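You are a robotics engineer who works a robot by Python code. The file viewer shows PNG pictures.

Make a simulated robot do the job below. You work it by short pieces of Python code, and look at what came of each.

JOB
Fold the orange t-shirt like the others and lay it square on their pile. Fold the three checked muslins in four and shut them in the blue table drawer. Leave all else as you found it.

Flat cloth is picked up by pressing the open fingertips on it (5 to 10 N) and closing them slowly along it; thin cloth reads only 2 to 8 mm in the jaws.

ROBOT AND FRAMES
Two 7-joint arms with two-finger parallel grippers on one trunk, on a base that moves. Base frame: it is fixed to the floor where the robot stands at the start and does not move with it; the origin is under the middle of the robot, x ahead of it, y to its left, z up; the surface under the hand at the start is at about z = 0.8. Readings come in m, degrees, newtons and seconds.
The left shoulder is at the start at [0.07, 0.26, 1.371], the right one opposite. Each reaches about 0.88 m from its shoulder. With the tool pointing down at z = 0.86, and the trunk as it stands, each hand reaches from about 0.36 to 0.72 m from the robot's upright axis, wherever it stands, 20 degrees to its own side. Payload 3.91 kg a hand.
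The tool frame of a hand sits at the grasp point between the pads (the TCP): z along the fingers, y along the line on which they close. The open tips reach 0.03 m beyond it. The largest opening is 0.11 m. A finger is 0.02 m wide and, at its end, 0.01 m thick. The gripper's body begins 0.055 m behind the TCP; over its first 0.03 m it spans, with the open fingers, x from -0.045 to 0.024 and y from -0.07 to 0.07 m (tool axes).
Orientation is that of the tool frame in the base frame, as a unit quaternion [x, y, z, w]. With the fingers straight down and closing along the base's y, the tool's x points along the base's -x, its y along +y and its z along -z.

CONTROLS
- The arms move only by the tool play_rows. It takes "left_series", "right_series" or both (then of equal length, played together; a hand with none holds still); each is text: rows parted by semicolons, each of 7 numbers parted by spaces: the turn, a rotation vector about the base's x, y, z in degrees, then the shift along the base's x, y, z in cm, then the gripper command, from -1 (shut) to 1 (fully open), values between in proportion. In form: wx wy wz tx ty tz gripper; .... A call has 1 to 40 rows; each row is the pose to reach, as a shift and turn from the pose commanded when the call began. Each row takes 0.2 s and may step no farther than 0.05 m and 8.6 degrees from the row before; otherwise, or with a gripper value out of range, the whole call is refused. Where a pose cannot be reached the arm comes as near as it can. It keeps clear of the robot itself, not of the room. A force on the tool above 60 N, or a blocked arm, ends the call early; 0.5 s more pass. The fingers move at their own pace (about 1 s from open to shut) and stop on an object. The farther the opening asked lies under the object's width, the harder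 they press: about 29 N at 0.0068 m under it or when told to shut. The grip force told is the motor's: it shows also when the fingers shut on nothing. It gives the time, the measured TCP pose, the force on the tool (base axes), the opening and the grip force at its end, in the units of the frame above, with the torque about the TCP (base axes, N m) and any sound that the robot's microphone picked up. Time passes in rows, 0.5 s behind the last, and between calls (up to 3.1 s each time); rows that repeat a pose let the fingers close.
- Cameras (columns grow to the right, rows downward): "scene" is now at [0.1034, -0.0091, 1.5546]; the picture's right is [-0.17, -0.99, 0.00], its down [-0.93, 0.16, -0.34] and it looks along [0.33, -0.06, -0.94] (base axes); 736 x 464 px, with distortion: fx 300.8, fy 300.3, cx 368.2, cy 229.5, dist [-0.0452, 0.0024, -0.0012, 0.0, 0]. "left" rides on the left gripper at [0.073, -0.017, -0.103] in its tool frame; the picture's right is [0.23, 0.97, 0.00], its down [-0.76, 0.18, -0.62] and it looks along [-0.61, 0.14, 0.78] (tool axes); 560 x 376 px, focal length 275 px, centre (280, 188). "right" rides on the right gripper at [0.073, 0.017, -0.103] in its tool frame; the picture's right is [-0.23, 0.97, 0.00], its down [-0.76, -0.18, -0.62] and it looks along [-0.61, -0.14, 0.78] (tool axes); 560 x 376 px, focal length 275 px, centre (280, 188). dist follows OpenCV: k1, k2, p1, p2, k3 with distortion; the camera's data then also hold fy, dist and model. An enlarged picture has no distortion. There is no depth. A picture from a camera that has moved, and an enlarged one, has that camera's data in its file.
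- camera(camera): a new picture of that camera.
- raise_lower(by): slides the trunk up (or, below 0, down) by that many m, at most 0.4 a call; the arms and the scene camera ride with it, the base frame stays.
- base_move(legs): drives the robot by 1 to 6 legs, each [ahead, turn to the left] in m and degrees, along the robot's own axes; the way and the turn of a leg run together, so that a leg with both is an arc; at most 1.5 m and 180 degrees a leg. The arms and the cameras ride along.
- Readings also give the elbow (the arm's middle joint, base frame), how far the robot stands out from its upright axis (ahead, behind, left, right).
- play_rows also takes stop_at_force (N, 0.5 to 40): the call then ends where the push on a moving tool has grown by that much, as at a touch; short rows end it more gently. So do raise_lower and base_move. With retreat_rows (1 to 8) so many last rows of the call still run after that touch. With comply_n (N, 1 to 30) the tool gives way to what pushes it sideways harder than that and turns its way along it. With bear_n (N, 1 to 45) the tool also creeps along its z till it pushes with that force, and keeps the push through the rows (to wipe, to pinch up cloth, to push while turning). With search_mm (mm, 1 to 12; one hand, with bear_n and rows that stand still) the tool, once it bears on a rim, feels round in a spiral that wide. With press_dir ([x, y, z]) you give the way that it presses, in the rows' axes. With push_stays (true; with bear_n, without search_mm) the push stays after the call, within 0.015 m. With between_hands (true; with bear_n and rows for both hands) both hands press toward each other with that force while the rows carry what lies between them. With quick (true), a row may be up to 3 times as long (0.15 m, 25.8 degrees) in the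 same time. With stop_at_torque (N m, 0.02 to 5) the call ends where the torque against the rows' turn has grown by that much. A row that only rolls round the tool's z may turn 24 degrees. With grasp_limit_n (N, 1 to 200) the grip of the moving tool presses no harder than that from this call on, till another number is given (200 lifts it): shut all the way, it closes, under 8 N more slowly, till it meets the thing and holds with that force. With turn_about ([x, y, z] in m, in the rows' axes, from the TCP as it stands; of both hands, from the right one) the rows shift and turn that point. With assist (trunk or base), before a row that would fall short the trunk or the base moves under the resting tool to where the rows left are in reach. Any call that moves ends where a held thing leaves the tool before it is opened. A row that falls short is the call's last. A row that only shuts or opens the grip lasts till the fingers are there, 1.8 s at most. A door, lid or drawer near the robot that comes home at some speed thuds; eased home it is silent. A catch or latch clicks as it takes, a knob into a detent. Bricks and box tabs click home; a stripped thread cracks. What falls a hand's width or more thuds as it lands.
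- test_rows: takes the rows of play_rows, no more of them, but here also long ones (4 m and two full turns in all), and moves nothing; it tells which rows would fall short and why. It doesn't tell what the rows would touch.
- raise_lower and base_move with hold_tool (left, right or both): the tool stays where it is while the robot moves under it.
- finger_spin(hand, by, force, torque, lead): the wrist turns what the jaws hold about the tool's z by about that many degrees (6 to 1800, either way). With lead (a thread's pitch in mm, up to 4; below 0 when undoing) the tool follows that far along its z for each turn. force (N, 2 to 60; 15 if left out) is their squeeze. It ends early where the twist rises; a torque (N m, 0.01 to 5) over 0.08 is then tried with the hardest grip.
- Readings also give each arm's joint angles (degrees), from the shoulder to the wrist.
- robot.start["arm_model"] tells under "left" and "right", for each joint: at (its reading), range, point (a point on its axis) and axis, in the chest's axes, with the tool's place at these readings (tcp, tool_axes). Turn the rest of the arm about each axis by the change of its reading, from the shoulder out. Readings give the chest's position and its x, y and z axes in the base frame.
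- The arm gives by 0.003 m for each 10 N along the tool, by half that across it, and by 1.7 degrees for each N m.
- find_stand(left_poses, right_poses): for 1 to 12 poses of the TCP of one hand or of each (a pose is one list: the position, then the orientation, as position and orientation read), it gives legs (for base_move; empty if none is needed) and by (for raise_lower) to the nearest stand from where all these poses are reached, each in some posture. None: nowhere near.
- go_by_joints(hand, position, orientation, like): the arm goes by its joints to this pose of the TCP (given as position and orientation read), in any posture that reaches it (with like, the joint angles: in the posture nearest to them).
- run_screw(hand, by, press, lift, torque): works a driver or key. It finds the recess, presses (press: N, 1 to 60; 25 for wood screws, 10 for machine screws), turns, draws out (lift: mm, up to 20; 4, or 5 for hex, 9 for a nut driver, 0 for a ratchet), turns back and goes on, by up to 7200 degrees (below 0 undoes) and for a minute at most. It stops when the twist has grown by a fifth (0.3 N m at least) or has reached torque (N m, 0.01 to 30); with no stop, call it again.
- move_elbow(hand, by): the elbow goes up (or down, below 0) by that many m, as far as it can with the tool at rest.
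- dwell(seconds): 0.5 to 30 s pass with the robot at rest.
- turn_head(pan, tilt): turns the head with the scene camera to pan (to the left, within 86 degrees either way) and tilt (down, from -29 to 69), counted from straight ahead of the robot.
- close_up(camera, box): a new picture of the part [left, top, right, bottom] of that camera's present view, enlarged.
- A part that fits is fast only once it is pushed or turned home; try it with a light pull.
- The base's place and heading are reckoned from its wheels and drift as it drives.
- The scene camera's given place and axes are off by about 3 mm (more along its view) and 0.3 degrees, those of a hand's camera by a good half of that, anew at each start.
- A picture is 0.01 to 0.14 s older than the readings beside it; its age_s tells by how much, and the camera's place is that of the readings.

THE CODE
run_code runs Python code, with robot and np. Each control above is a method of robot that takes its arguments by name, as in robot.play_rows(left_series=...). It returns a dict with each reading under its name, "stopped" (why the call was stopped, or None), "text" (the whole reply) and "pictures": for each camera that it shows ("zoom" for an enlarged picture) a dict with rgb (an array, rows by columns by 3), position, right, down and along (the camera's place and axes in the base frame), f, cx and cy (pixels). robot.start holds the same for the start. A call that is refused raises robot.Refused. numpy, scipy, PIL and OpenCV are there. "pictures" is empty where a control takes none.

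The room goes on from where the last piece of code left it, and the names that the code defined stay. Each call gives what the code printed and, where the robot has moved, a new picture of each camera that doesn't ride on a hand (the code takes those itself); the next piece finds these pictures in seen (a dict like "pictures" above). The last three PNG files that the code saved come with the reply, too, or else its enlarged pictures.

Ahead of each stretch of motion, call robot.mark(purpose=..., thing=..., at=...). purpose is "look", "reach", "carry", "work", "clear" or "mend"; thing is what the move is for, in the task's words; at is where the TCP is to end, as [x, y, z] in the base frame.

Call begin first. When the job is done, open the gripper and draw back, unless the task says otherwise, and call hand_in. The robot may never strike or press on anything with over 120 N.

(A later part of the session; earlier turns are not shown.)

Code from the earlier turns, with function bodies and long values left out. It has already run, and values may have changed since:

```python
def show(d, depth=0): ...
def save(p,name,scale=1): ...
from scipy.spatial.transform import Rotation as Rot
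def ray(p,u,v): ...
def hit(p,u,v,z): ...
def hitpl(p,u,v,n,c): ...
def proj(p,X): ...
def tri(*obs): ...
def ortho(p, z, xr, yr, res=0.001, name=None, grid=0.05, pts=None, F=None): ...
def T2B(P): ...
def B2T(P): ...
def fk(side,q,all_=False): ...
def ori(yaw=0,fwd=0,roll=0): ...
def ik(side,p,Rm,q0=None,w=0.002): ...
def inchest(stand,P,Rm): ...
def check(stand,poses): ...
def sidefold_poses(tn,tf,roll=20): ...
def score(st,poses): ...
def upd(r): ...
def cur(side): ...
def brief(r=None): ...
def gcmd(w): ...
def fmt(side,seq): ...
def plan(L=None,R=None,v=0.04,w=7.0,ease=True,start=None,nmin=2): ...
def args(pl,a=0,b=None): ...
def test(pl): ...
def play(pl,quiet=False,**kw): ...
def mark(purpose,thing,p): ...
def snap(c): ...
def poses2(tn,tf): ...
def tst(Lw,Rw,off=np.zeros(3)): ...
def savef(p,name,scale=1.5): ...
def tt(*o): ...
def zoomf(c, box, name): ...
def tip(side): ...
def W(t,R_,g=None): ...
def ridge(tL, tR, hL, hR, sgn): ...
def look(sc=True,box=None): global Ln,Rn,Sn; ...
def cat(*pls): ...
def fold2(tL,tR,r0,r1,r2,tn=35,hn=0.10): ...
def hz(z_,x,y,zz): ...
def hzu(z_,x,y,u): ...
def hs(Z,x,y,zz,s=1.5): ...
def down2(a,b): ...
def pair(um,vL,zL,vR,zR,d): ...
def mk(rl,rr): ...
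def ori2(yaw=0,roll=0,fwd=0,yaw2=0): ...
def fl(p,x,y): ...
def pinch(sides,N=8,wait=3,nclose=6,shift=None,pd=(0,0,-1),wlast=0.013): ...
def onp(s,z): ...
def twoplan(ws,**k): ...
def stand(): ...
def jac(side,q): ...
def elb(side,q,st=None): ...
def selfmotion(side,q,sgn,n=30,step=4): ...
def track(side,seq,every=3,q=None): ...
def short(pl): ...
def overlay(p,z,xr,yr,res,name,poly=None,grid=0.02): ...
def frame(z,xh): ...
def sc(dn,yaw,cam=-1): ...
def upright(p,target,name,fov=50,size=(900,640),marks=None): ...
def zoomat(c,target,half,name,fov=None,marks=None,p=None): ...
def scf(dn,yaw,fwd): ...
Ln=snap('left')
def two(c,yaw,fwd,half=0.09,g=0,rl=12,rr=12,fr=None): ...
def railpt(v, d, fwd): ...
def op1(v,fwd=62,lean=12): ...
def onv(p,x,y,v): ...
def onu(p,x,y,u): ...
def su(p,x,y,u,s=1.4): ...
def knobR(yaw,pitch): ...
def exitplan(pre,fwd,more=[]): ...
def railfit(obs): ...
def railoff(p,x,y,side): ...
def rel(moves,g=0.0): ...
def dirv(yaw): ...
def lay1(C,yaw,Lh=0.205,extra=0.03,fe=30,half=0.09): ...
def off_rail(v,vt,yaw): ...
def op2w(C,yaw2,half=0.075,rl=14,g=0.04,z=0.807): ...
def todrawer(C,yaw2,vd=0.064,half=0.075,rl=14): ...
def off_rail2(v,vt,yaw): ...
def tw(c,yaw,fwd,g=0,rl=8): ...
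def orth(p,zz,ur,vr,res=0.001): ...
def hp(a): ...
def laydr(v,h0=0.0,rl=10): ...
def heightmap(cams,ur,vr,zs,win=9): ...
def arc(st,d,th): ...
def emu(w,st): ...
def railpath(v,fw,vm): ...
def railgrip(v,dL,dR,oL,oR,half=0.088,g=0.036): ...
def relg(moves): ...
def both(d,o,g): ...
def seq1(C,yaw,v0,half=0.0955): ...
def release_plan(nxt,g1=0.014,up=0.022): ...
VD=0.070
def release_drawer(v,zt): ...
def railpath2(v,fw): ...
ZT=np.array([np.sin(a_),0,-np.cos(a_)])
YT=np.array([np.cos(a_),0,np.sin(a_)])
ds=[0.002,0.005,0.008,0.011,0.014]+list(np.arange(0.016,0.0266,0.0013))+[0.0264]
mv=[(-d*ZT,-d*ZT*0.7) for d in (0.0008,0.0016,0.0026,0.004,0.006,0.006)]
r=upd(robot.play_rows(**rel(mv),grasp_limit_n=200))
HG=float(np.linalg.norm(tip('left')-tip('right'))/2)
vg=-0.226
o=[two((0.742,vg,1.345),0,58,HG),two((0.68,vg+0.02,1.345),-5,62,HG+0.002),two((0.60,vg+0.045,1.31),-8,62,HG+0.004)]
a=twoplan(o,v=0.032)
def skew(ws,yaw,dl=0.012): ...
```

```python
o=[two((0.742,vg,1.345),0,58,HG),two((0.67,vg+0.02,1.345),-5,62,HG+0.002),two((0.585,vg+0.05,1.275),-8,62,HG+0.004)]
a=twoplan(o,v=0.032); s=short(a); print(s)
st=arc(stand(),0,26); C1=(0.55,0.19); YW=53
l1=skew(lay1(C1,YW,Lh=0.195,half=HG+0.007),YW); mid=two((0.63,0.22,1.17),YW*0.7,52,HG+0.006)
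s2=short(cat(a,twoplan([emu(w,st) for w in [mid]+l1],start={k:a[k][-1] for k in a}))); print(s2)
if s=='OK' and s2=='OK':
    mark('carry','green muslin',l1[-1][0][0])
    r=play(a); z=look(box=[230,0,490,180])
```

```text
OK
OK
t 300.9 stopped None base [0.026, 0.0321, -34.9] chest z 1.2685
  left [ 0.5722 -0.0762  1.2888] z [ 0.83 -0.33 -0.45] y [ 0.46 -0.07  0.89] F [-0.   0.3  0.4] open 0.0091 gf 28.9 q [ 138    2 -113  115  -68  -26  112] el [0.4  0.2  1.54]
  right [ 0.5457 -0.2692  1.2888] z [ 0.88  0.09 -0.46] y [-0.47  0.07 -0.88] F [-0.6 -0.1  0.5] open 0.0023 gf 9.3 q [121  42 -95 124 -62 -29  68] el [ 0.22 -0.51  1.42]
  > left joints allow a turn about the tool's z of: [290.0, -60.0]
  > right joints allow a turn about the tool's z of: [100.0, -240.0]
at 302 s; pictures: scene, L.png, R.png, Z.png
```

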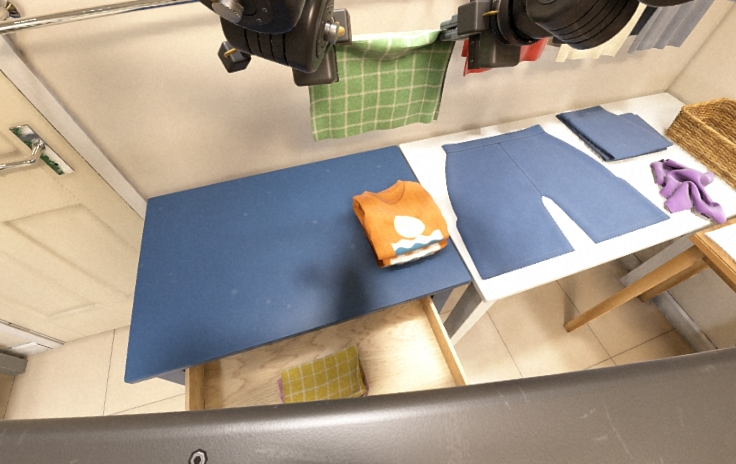

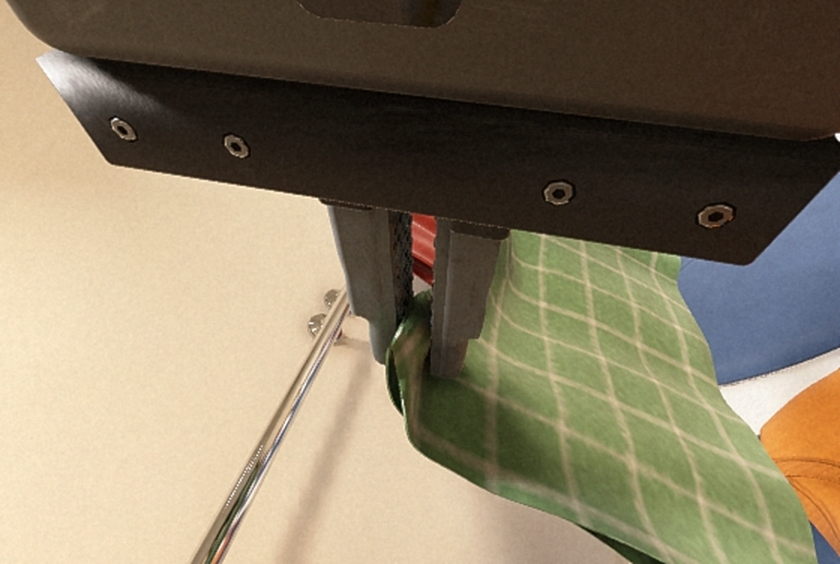

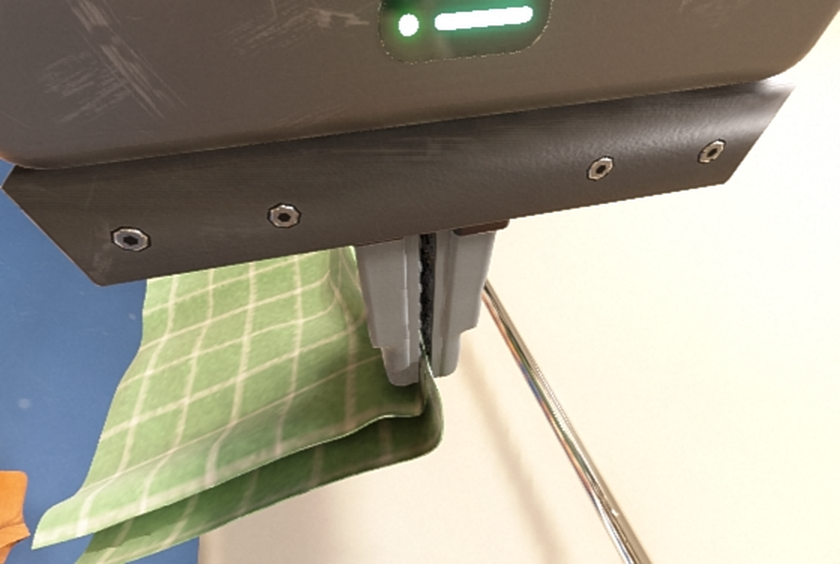

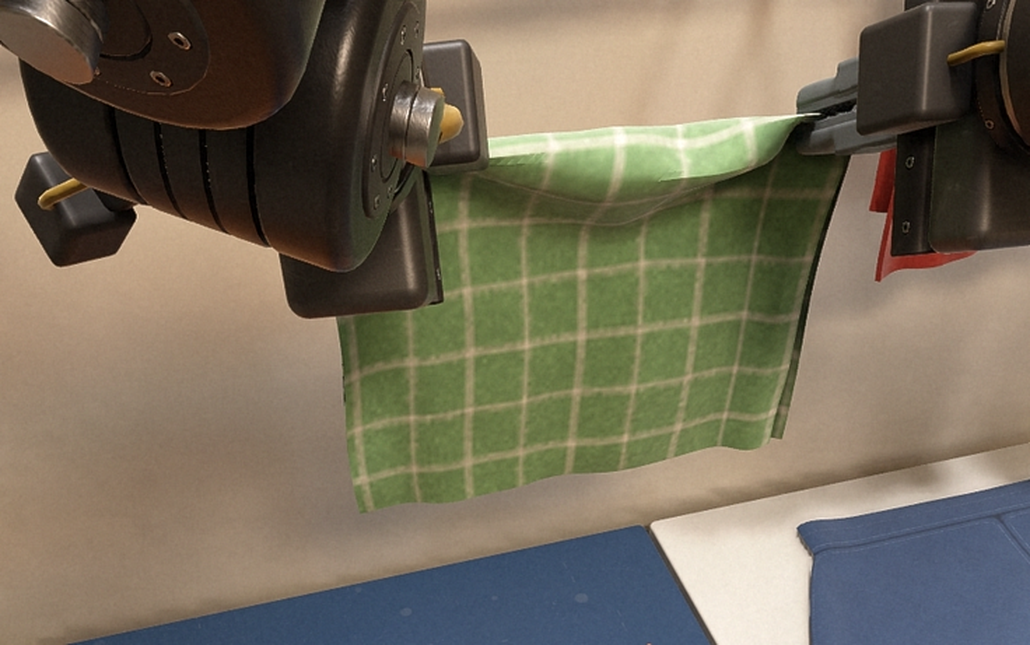

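```python
r=upd(robot.base_move(legs=[[0,26]])); brief(r); print(stand())
l1=skew(lay1(C1,YW,Lh=0.195,half=HG+0.008),YW,0.010); mid=two((0.63,0.22,1.17),YW*0.7,52,HG+0.007)
pa=twoplan([mid,l1[0]],v=0.032); pb=twoplan(l1[1:],v=0.025,start={k:pa[k][-1] for k in pa}); s=short(cat(pa,pb)); print(s)
if s=='OK' and not r['stopped']:
    r=play(pa); z=look(box=[200,30,460,230])
```

```text
t 305.7 stopped None base [0.0275, 0.0322, -7.4] chest z 1.2685
  left [0.5628 0.192  1.2893] z [ 0.89  0.09 -0.45] y [0.44 0.15 0.89] F [-0.2  0.1  0.4] open 0.0091 gf 29.2 q [ 138    2 -112  115  -68  -26  112] el [0.28 0.36 1.54]
  right [0.6282 0.0086 1.2889] z [ 0.74  0.48 -0.46] y [-0.45 -0.15 -0.88] F [-0.5 -0.4  0.4] open 0.0023 gf 9.0 q [121  42 -95 124 -62 -29  68] el [ 0.45 -0.35  1.42]
(np.float64(0.012472496194362559), np.float64(0.03843548931237394), np.float64(14.299999999999999), np.float64(1.2685))
OK
t 308.9 stopped None base [0.0275, 0.0322, -7.4] chest z 1.2694
  left [0.5399 0.3465 1.0461] z [ 0.56  0.4  -0.72] y [0.44 0.59 0.67] F [-0.2 -0.1  0.5] open 0.0094 gf 29.0 q [ 114    5 -131  112  -71  -26  140] el [0.36 0.4  1.41]
  right [0.7011 0.2248 1.0566] z [ 0.23  0.65 -0.72] y [-0.45 -0.59 -0.67] F [-0.4 -0.5  0.2] open 0.0023 gf 8.9 q [  93   11 -103   67  -36    6   18] el [ 0.52 -0.15  1.28]
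  > left joints allow a turn about the tool's z of: [310.0, -30.0]
  > right joints allow a turn about the tool's z of: [240.0, -220.0]
at 309 s; pictures: scene, L.png, R.png, Z.png
```

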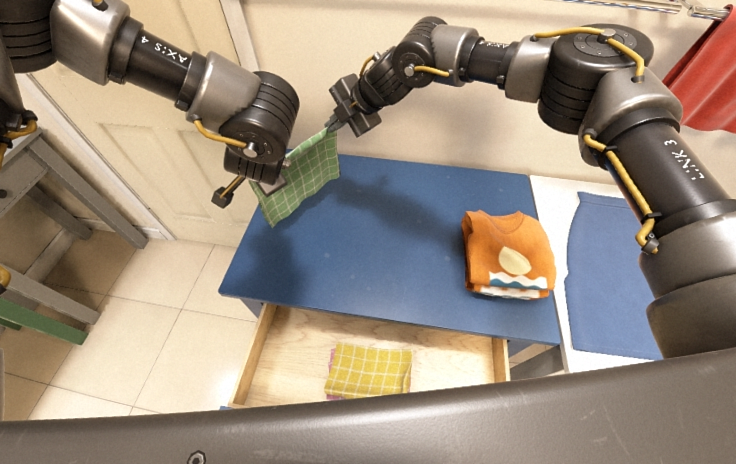

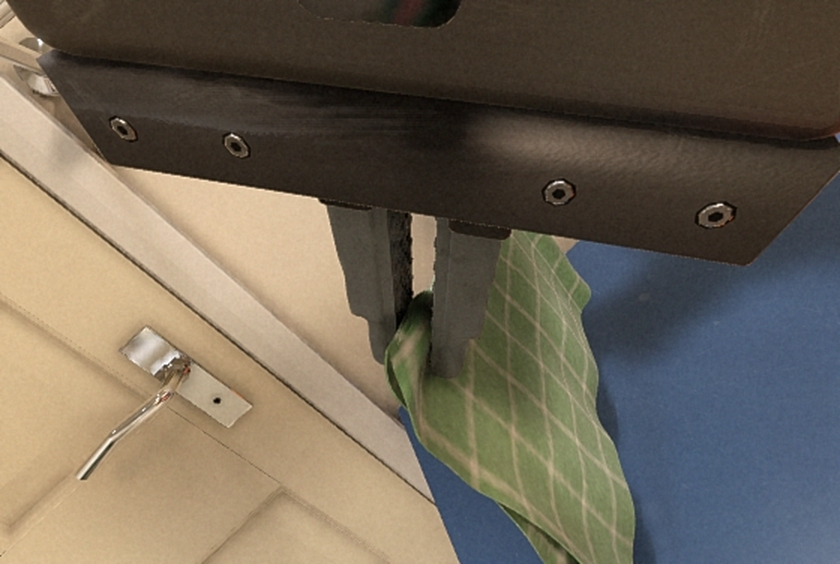

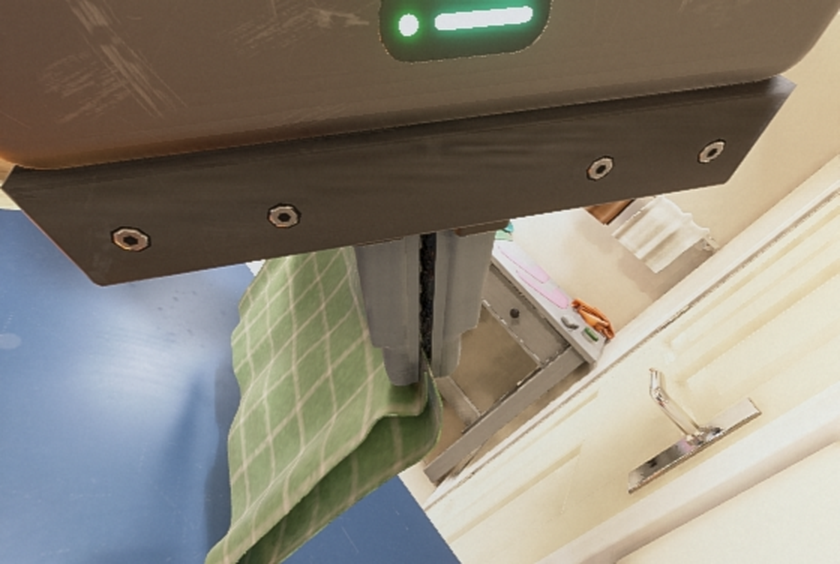

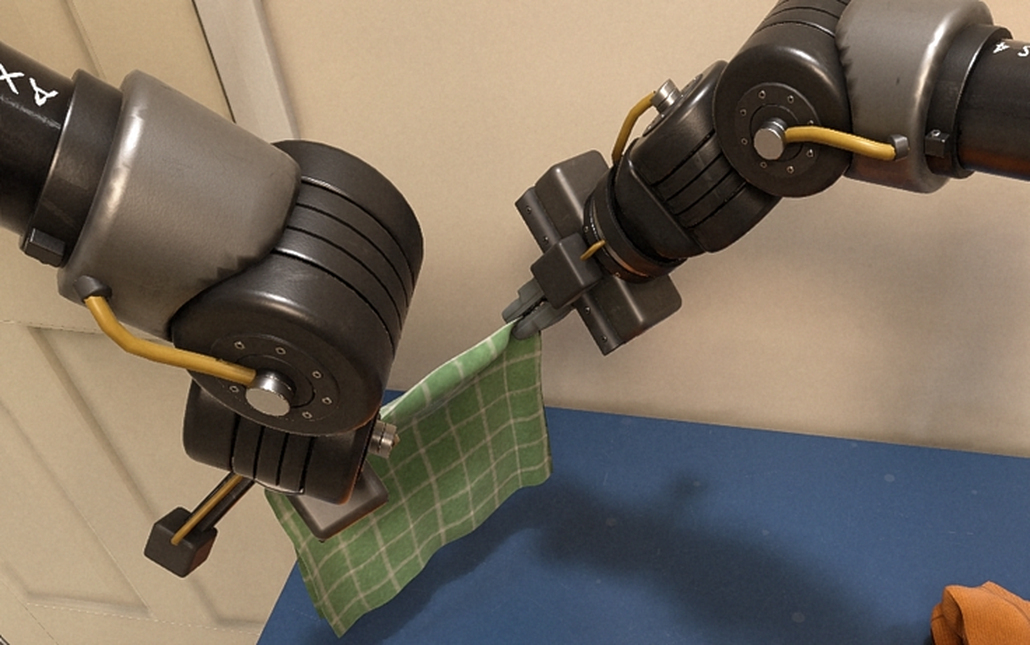

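```python
pl=twoplan(l1[1:],v=0.025); s=short(pl); print(s,len(pl['left']))
if s=='OK':
    mark('work','green muslin',l1[-1][0][0])
    r=play(pl); z=look(box=[220,140,480,330])
```

```text
OK 15
t 313.5 stopped None base [0.0275, 0.0322, -7.4] chest z 1.2689
  left [0.4102 0.1722 0.8398] z [ 0.46  0.27 -0.85] y [0.52 0.69 0.5 ] F [-0.1  0.1  0.4] open 0.0094 gf 29.2 q [  86  -20 -135  106  -77  -33  170] el [0.39 0.24 1.22]
  right [0.5649 0.0417 0.8399] z [ 0.13  0.51 -0.85] y [-0.52 -0.69 -0.5 ] F [-0.3 -0.3  0.3] open 0.0023 gf 9.0 q [  77   33 -113   98  -28  -13   12] el [ 0.5  -0.3   1.18]
  > left joints allow a turn about the tool's z of: [340.0, 0.0]
  > right joints allow a turn about the tool's z of: [180.0, -200.0]
at 314 s; pictures: scene, L.png, R.png, Z.png
```

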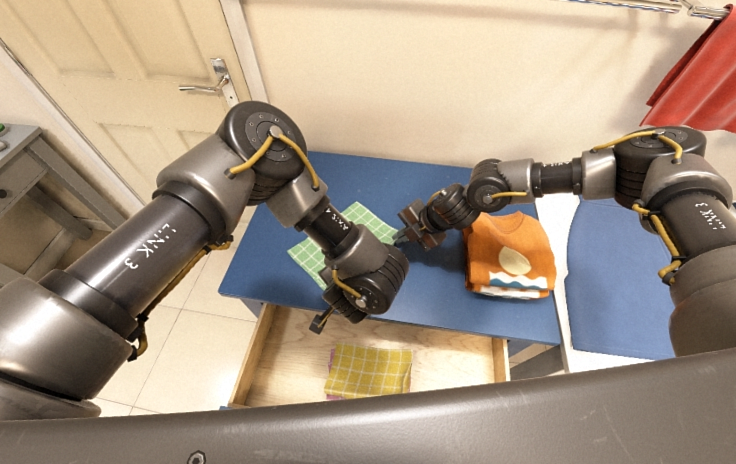

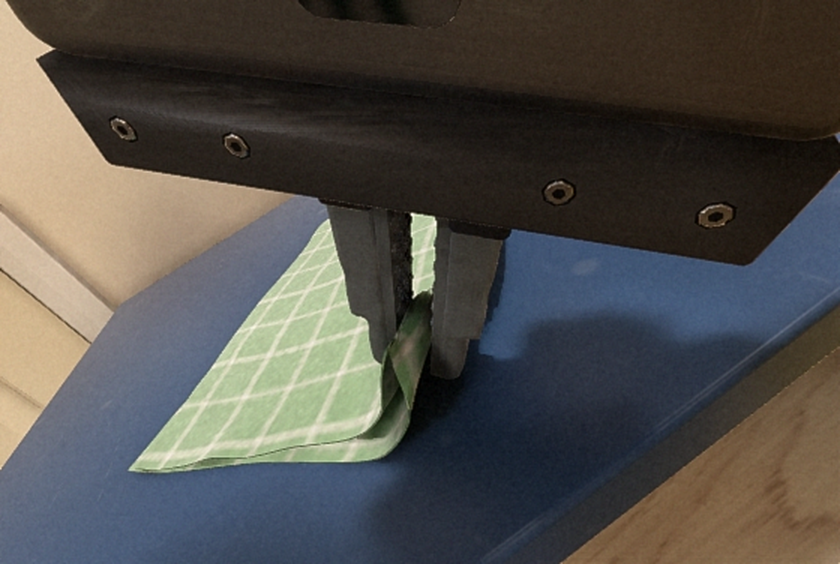

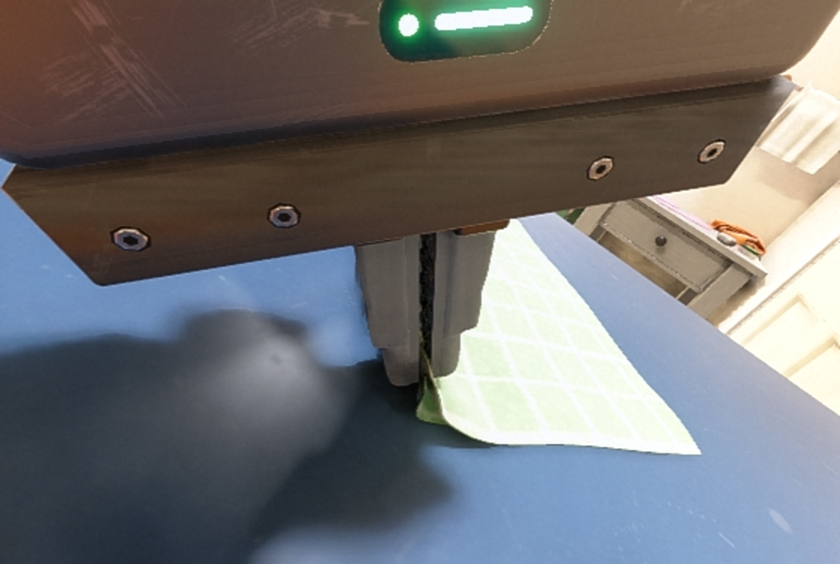

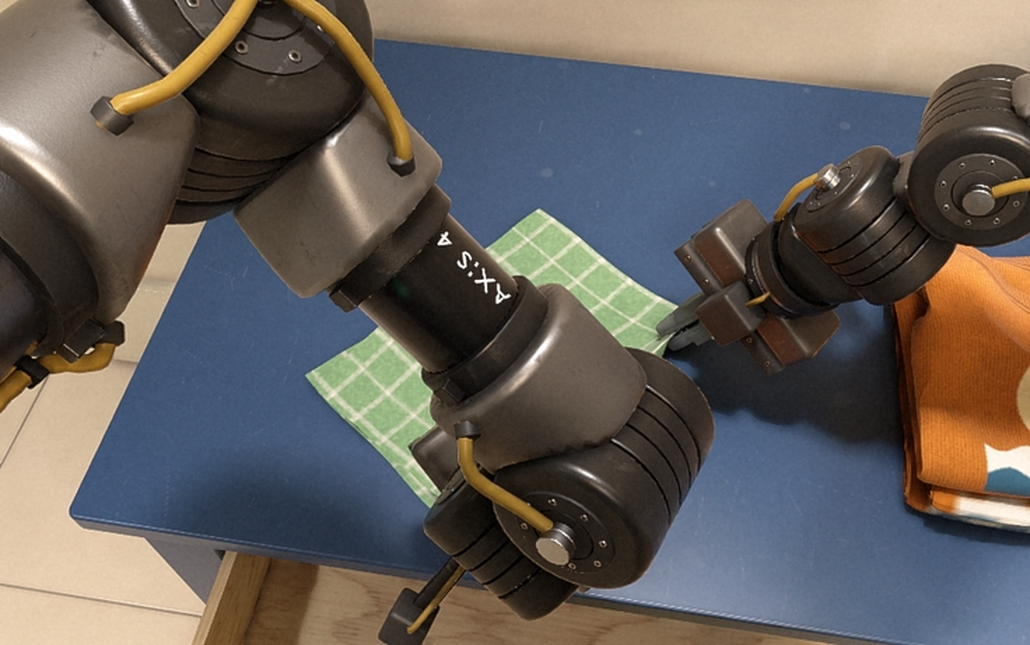

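```python
fL=hs(z,305,376,0.802,1.4); fR=hs(z,539,208,0.802,1.4); print(fL,fR,np.linalg.norm(fL-fR))
E_=(tip('left')+tip('right'))/2-0.024*dirv(YW); mf=(fL+fR)/2; C=((E_+mf)/2)[:2]; Y2=np.degrees(np.arctan2(*(mf-E_)[1::-1]))-90; print(E_,mf,C,Y2)
def release_plan2(nxt,back,dy):
    cs={s:cur(s) for s in ('left','right')}
    a={'left':[(*cs['left'],0.022)],'right':[(*cs['right'],0.016)]}
    Rz=Rot.from_euler('z',dy,degrees=True).as_matrix()
    w0=tuple(W(tip(s)+[0,0,0.02]-back*dirv(YW),Rz@cs[s][1],0.034) for s in ('left','right'))
    w1=tuple(W(tip(s)+[0,0,0.04]-back*0.8*dirv(YW),Rz@Rz@cs[s][1],0.04) for s in ('left','right'))
    return cat(a,twoplan([w0,w1]+nxt,start={s:a[s][-1] for s in a}))
for back,dy in ((0.012,-5),(0.008,-6),(0.004,-6)):
    pl=release_plan2([two((C[0]-0.025,C[1]-0.03,0.87),YW-42,14,0.088,0.047),op2w(C,Y2,0.068,4,0.053,z=0.85)],back,dy)
    s=short(pl); print(back,dy,s)
    if s=='OK': break
if s=='OK':
    mark('reach','green muslin',op2w(C,Y2,0.068,4)[0][0])
    r=play(pl); z=look(box=[250,165,450,315])
```

```text
[0.492 0.332 0.802] [0.686 0.183 0.802] 0.24461602564018578
[0.482  0.0995 0.8144] [0.589  0.2575 0.802 ] [0.5355 0.1785] -34.11610664617992
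0.012 -5 OK
t 317.8 stopped None base [0.0275, 0.0322, -7.4] chest z 1.2686
  left [0.5751 0.2363 0.8801] z [-0.04 -0.06 -1.  ] y [ 0.82 -0.57 -0.  ] F [-0.2  0.2  0.3] open 0.0523 gf 0.2 q [  91   -3 -128   61  -55   23   22] el [0.4  0.35 1.26]
  right [0.4968 0.1207 0.8795] z [ 0.03  0.06 -1.  ] y [-0.83  0.56  0.01] F [ 0.2 -0.3  0.4] open 0.052 gf 0.0 q [  82    6 -105   91  -71  -10  132] el [ 0.51 -0.12  1.21]
  > left joints allow a turn about the tool's z of: [210.0, -170.0]
  > right joints allow a turn about the tool's z of: [40.0, -320.0]
at 318 s; pictures: scene, L.png, R.png, Z.png
```

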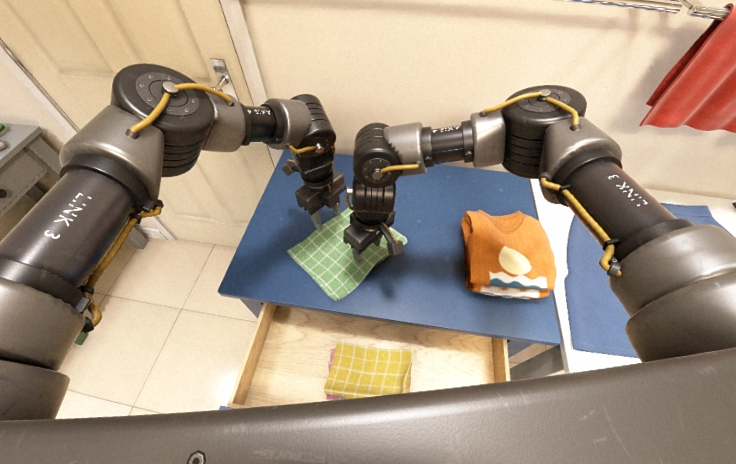

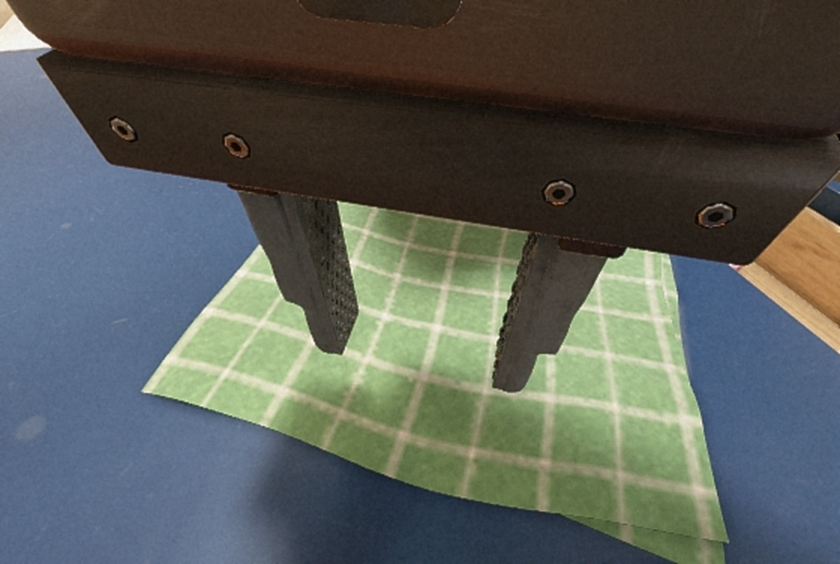

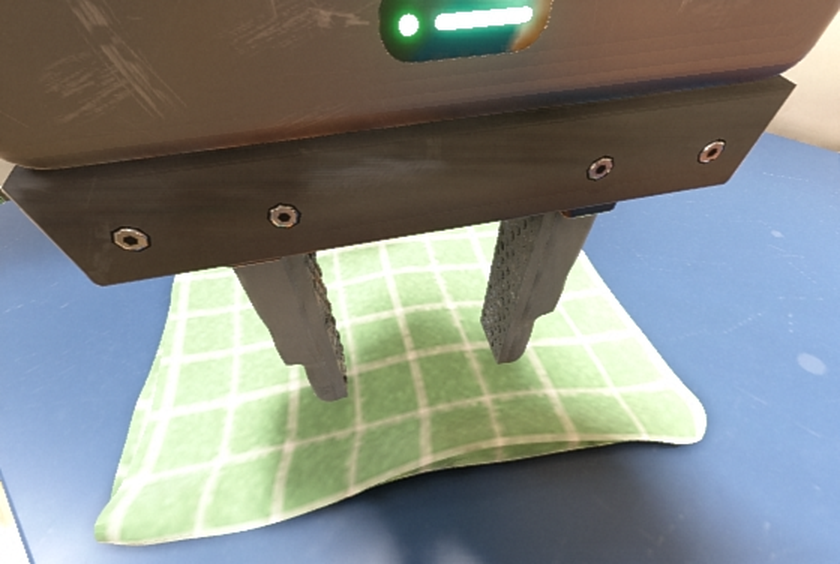

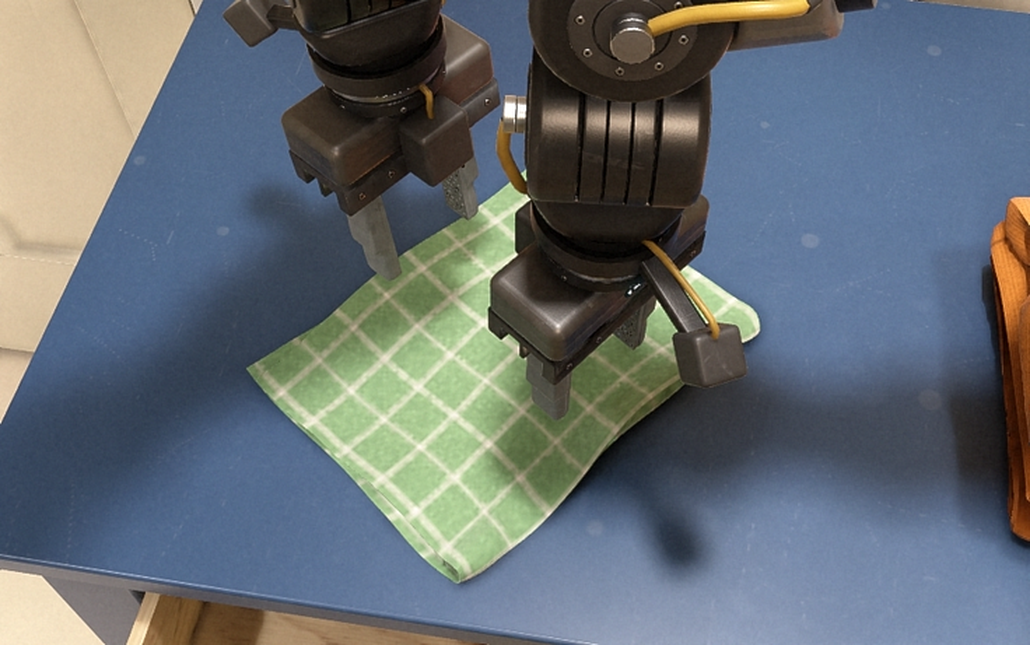

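```python
A_=hz(Ln,728,545,0.802); E_=hz(Ln,141,392,0.802); B_=hz(Rn,96,541,0.804); D_=hz(Rn,708,437,0.804)
print(A_,E_,B_,D_,'scene',hs(z,247,369,0.802,1.4),hs(z,457,582,0.803,1.4),hs(z,761,328,0.803,1.4))
mn=(B_+D_)/2; mf=(A_+E_)/2; Ls=np.linalg.norm(mf-mn); dd=(mf-mn)/Ls
e0=(hz(Rn,430,471,0.804)-mn)@dd; e1=(hz(Ln,390,477,0.803)-mn)@dd; print(mn,mf,Ls,e0,e1)
s0,s1=e0+0.029,e1-0.033; C=(mn+dd*(s0+s1)/2)[:2]; H2=(s1-s0)/2; Y2=np.degrees(np.arctan2(dd[1],dd[0]))-90; print(C,H2,Y2)
pl=twoplan([op2w(C,Y2,H2,3,0.053,z=0.806)],v=0.02); s=short(pl); print(s)
if s=='OK' and 0.06<H2<0.078 and abs(Y2+34)<6:
    mark('reach','green muslin',op2w(C,Y2,H2,3)[0][0])
    r=play(pl)
    r=pinch(['left','right'],N=8,wait=4,nclose=6); z=look(box=[270,180,430,300])
```

```text
[0.485 0.324 0.802] [0.688 0.181 0.802] [0.38  0.176 0.804] [0.568 0.026 0.804] scene [0.492 0.331 0.802] [0.379 0.177 0.803] [0.569 0.026 0.803]
[0.474 0.101 0.804] [0.5865 0.2525 0.802 ] 0.18871274466765622 0.004379672403448733 0.19618971715557654
[0.5326 0.1799] 0.06490502237606391 -36.596628909439175
OK
t 319.3 stopped None base [0.0275, 0.0322, -7.4] chest z 1.2679
  left [0.5719 0.2338 0.8358] z [-0.03 -0.04 -1.  ] y [ 0.81 -0.59 -0.  ] F [-0.3  0.2  0.3] open 0.0523 gf 0.0 q [  85   -5 -128   56  -55   19   17] el [0.39 0.34 1.22]
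  right [0.4925 0.1271 0.8361] z [ 0.04  0.04 -1.  ] y [-0.81  0.59 -0.01] F [ 0.1 -0.2  0.5] open 0.052 gf 0.0 q [  78    4 -107   85  -69  -13  130] el [ 0.5  -0.1   1.18]
  > left joints allow a turn about the tool's z of: [200.0, -180.0]
  > right joints allow a turn about the tool's z of: [40.0, -320.0]
t 328.3 stopped None base [0.0275, 0.0322, -7.4] chest z 1.268
  left [0.5718 0.233  0.8327] z [-0.03 -0.04 -1.  ] y [ 0.8  -0.59  0.  ] F [-0.4 -1.2  7.6] open 0.0044 gf 6.9 q [  85   -5 -128   55  -55   18   16] el [0.39 0.34 1.21]
  right [0.492 0.127 0.832] z [ 0.04  0.04 -1.  ] y [-0.81  0.59 -0.01] F [ 1.  -0.6  8.9] open 0.0039 gf 5.3 q [  77    4 -107   84  -69  -13  130] el [ 0.5  -0.1   1.18]
  > left joints allow a turn about the tool's z of: [200.0, -190.0]
  > right joints allow a turn about the tool's z of: [50.0, -320.0]
at 328 s; pictures: scene, L.png, R.png, Z.png
```

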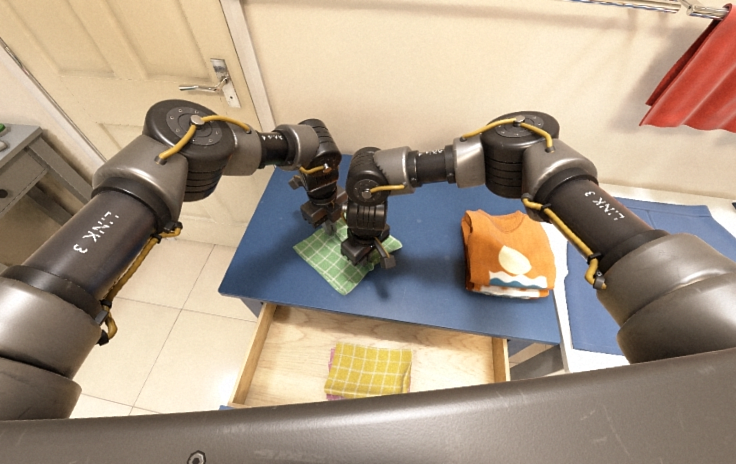

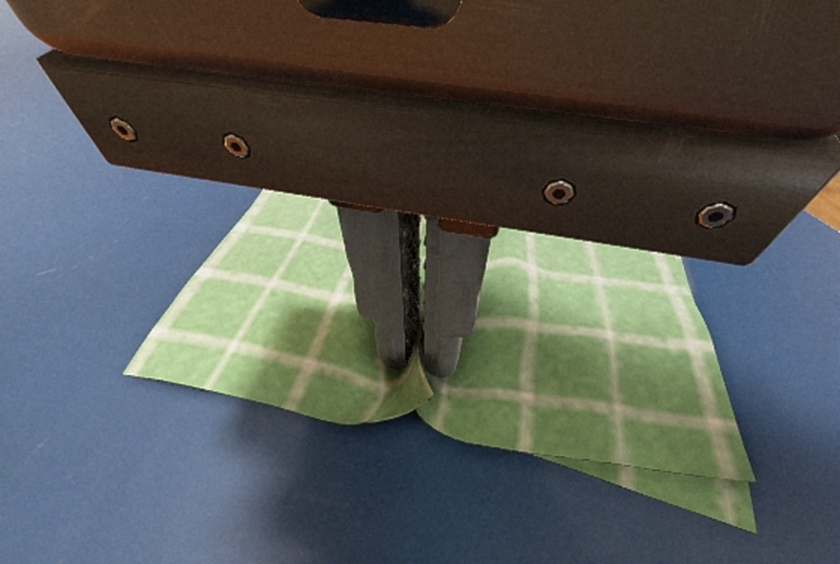

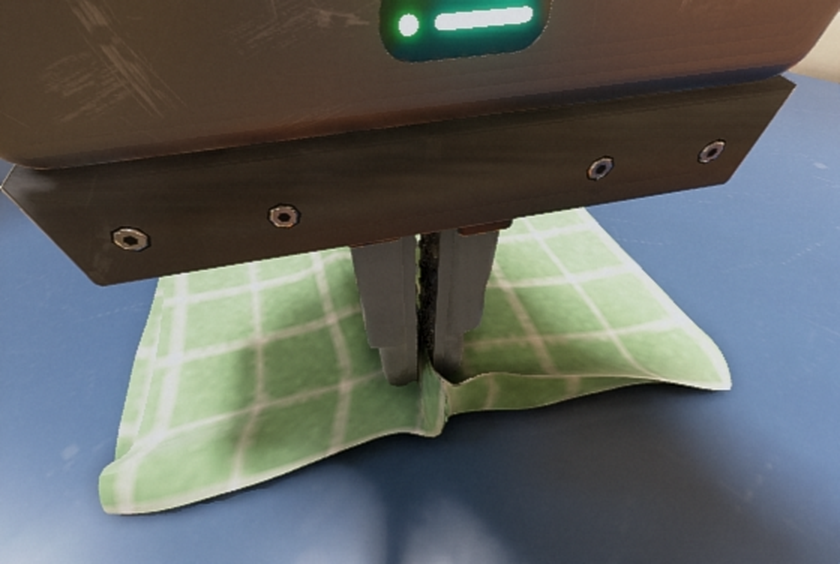

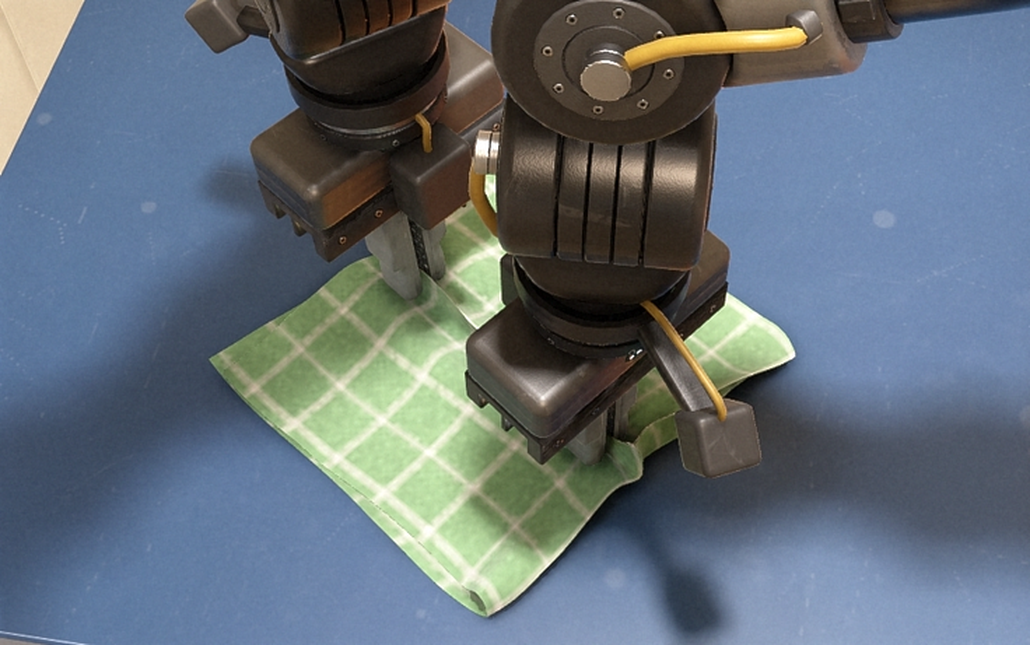

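```python
mark('work','green muslin',cur('left')[0]+[0,0,0.13])
mv=[((0,0,d),(0,0,d)) for d in (0.002,0.004,0.005,0.008,0.016,0.03,0.05,0.072,0.094,0.114,0.128,0.134)]
r=upd(robot.play_rows(**rel(mv))); brief(r); z=look(box=[250,130,450,280])
```

```text
t 331.4 stopped None base [0.0275, 0.0322, -7.4] chest z 1.2683
  left [0.5719 0.2336 0.9627] z [-0.03 -0.04 -1.  ] y [ 0.81 -0.59  0.  ] F [-0.3 -0.   0. ] open 0.0034 gf 3.7 q [  99    0 -120   69  -64   21   21] el [0.39 0.37 1.31]
  right [0.4932 0.127  0.9625] z [ 0.03  0.04 -1.  ] y [-0.81  0.59 -0.  ] F [0.4 0.1 0. ] open 0.0034 gf 4.2 q [  96    4 -108   97  -70    2  143] el [ 0.51 -0.1   1.3 ]
  > left joints allow a turn about the tool's z of: [210.0, -160.0]
  > right joints allow a turn about the tool's z of: [30.0, -330.0]
at 332 s; pictures: scene, L.png, R.png, Z.png
```

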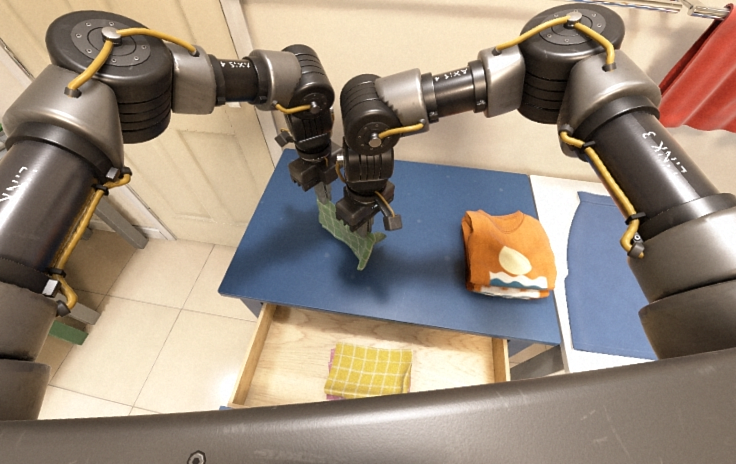

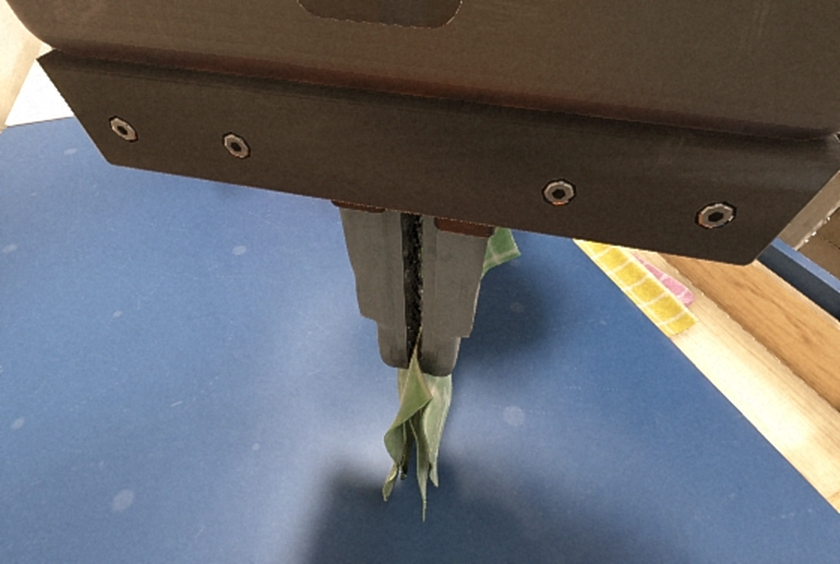

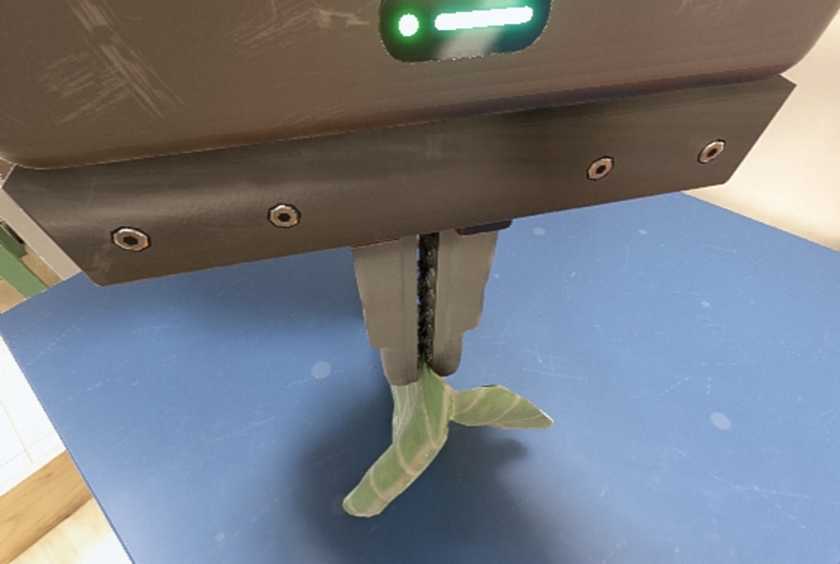

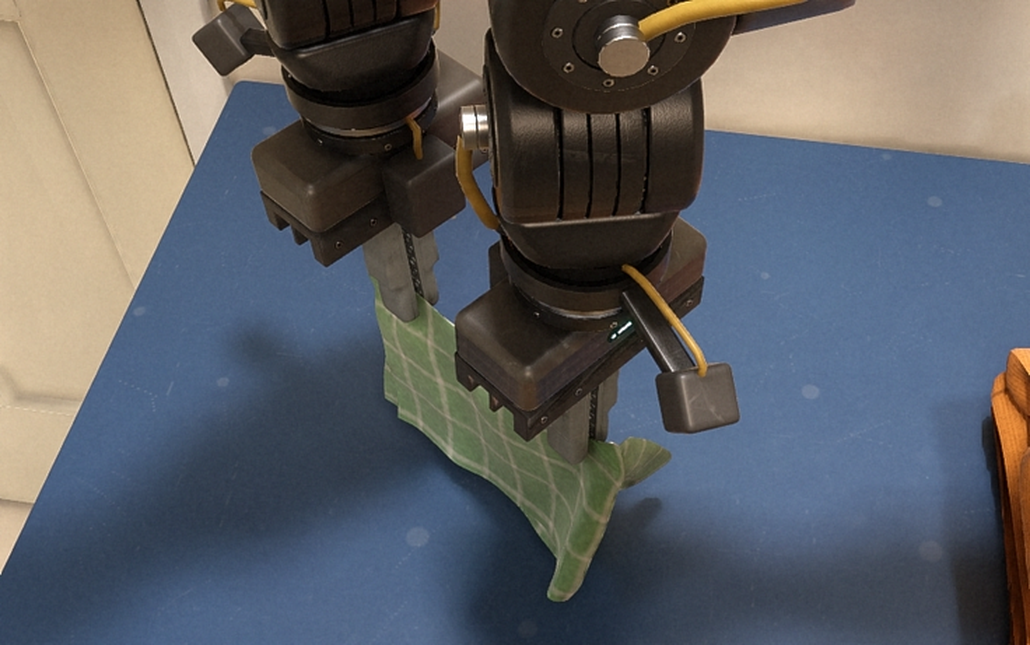

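```python
tR=tip('right')
for nm,a,b in (('far',(670,456),(552,424)),('near',(557,601),(357,516))):
    X,e=tt((z,a[0]/1.4,a[1]/1.4),fl(Rn,*b)); print(nm,e,np.round([(X-tR)@dirv(Y2),(X-tR)@dirv(Y2+90),(X-tR)[2]],3))
mark('carry','green muslin',two((0.24,VD,0.70),0,15,H2)[0][0])
r=upd(robot.base_move(legs=[[-0.08,-13.5]])); brief(r); print(stand())
z=look(box=[170,200,530,430])
```

```text
far [0.0008 0.0008] [ 0.063 -0.012 -0.07 ]
near [0.0013 0.0013] [-0.038 -0.024 -0.096]
t 334.2 stopped None base [-0.0472, 0.0512, -21.6] chest z 1.2683
  left [0.5238 0.0835 0.962 ] z [-0.04 -0.03 -1.  ] y [ 0.64 -0.77  0.  ] F [-0.1  0.6  0.3] open 0.0034 gf 3.4 q [  99    0 -120   69  -64   21   21] el [0.38 0.26 1.31]
  right [ 0.4217 -0.0014  0.9618] z [ 0.04  0.03 -1.  ] y [-0.64  0.77 -0.  ] F [ 0.4 -0.  -0.1] open 0.0034 gf 3.7 q [  96    4 -108   97  -70    2  143] el [ 0.38 -0.23  1.3 ]
(np.float64(-0.06532886456068715), np.float64(0.030829684643398383), np.float64(0.09999999999999787), np.float64(1.2683))
at 335 s; pictures: scene, L.png, R.png, Z.png
```

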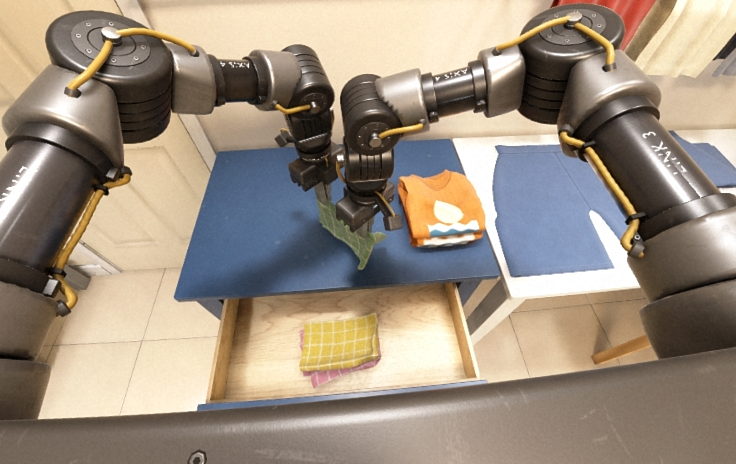

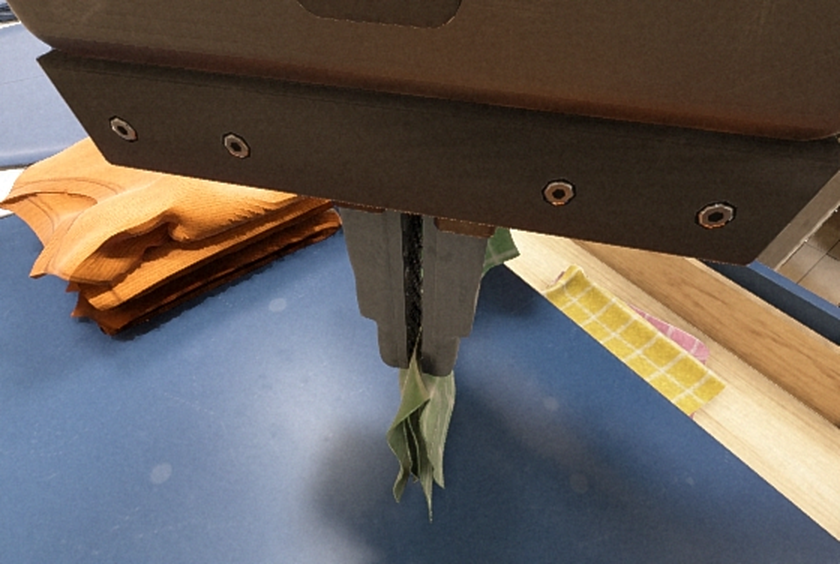

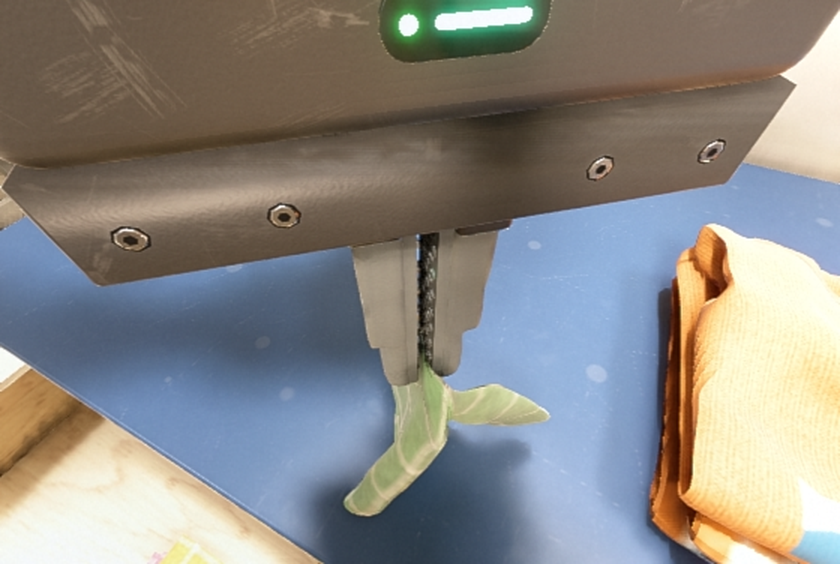

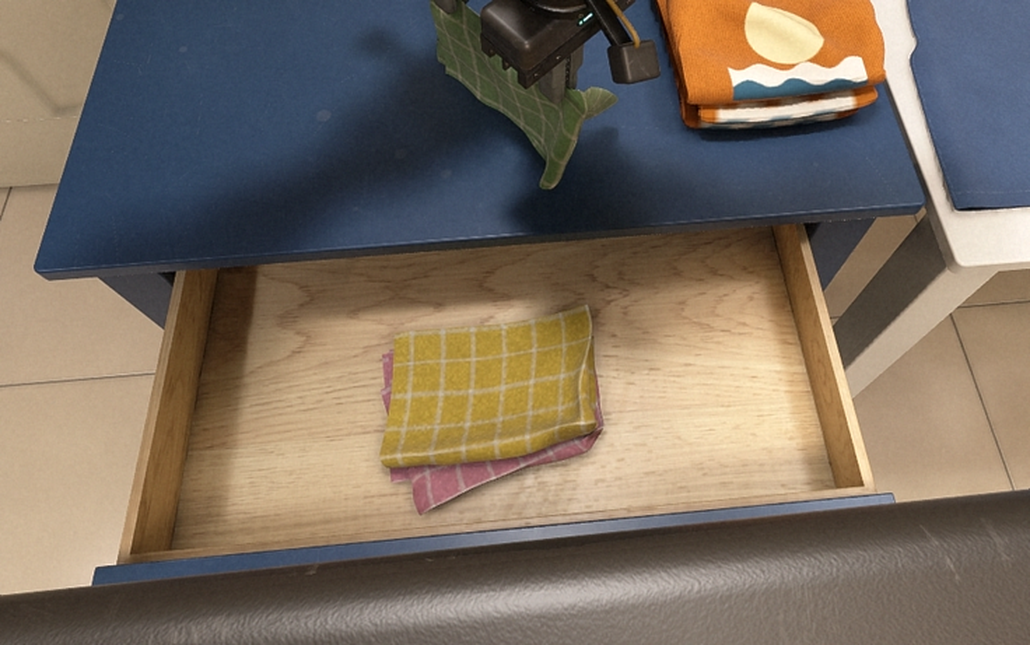

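```python
print('table corners',hs(z,34,269,0.8,1.4),hs(z,925,205,0.8,1.4),'drawer inner top',hs(z,130,553,0.745,1.4),hs(z,866,486,0.745,1.4))
yc=[hs(z,*xy,0.688,1.4) for xy in ((394,336),(381,464),(597,428),(589,305))]; print('yellow',yc); ZS=z
VD=float(np.mean([c[1] for c in yc]))-0.004; print(VD)
ws=[tw((0.38,0.055,0.945),-24,8,rl=6),tw((0.275,VD,0.915),-2,10,rl=8),tw((0.272,VD,0.865),0,14,rl=8),tw((0.305,VD-0.005,0.83),0,25,rl=8)]
pl=twoplan(ws,v=0.03); s=short(pl); print(s,len(pl['left']))
if s=='OK':
    r=play(pl); z=look(box=[230,230,470,410])
```

```text
table corners [0.364 0.461 0.8  ] [ 0.353 -0.33   0.8  ] drawer inner top [0.144 0.357 0.745] [ 0.138 -0.226  0.745]
yellow [array([0.314, 0.169, 0.688]), array([0.201, 0.176, 0.688]), array([ 0.213, -0.017,  0.688]), array([ 0.327, -0.022,  0.688])]
0.07249999999999998
OK 15
t 339.9 stopped None base [-0.0472, 0.0512, -21.6] chest z 1.2688
  left [0.2914 0.136  0.8575] z [ 0.42 -0.14 -0.9 ] y [ 0.91 -0.    0.42] F [-0.1 -0.   0.6] open 0.0034 gf 3.2 q [  83    1 -131  132  -75  -56  133] el [0.38 0.27 1.2 ]
  right [ 0.291  -0.0016  0.8573] z [ 0.42  0.14 -0.9 ] y [-0.91 -0.   -0.42] F [-0.1 -0.   0.4] open 0.0031 gf 3.0 q [  85  -11 -130  124  -72  -48  136] el [ 0.37 -0.13  1.22]
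  > left joints allow a turn about the tool's z of: [300.0, -40.0]
  > right joints allow a turn about the tool's z of: [30.0, -310.0]
at 341 s; pictures: scene, L.png, R.png, Z.png
```

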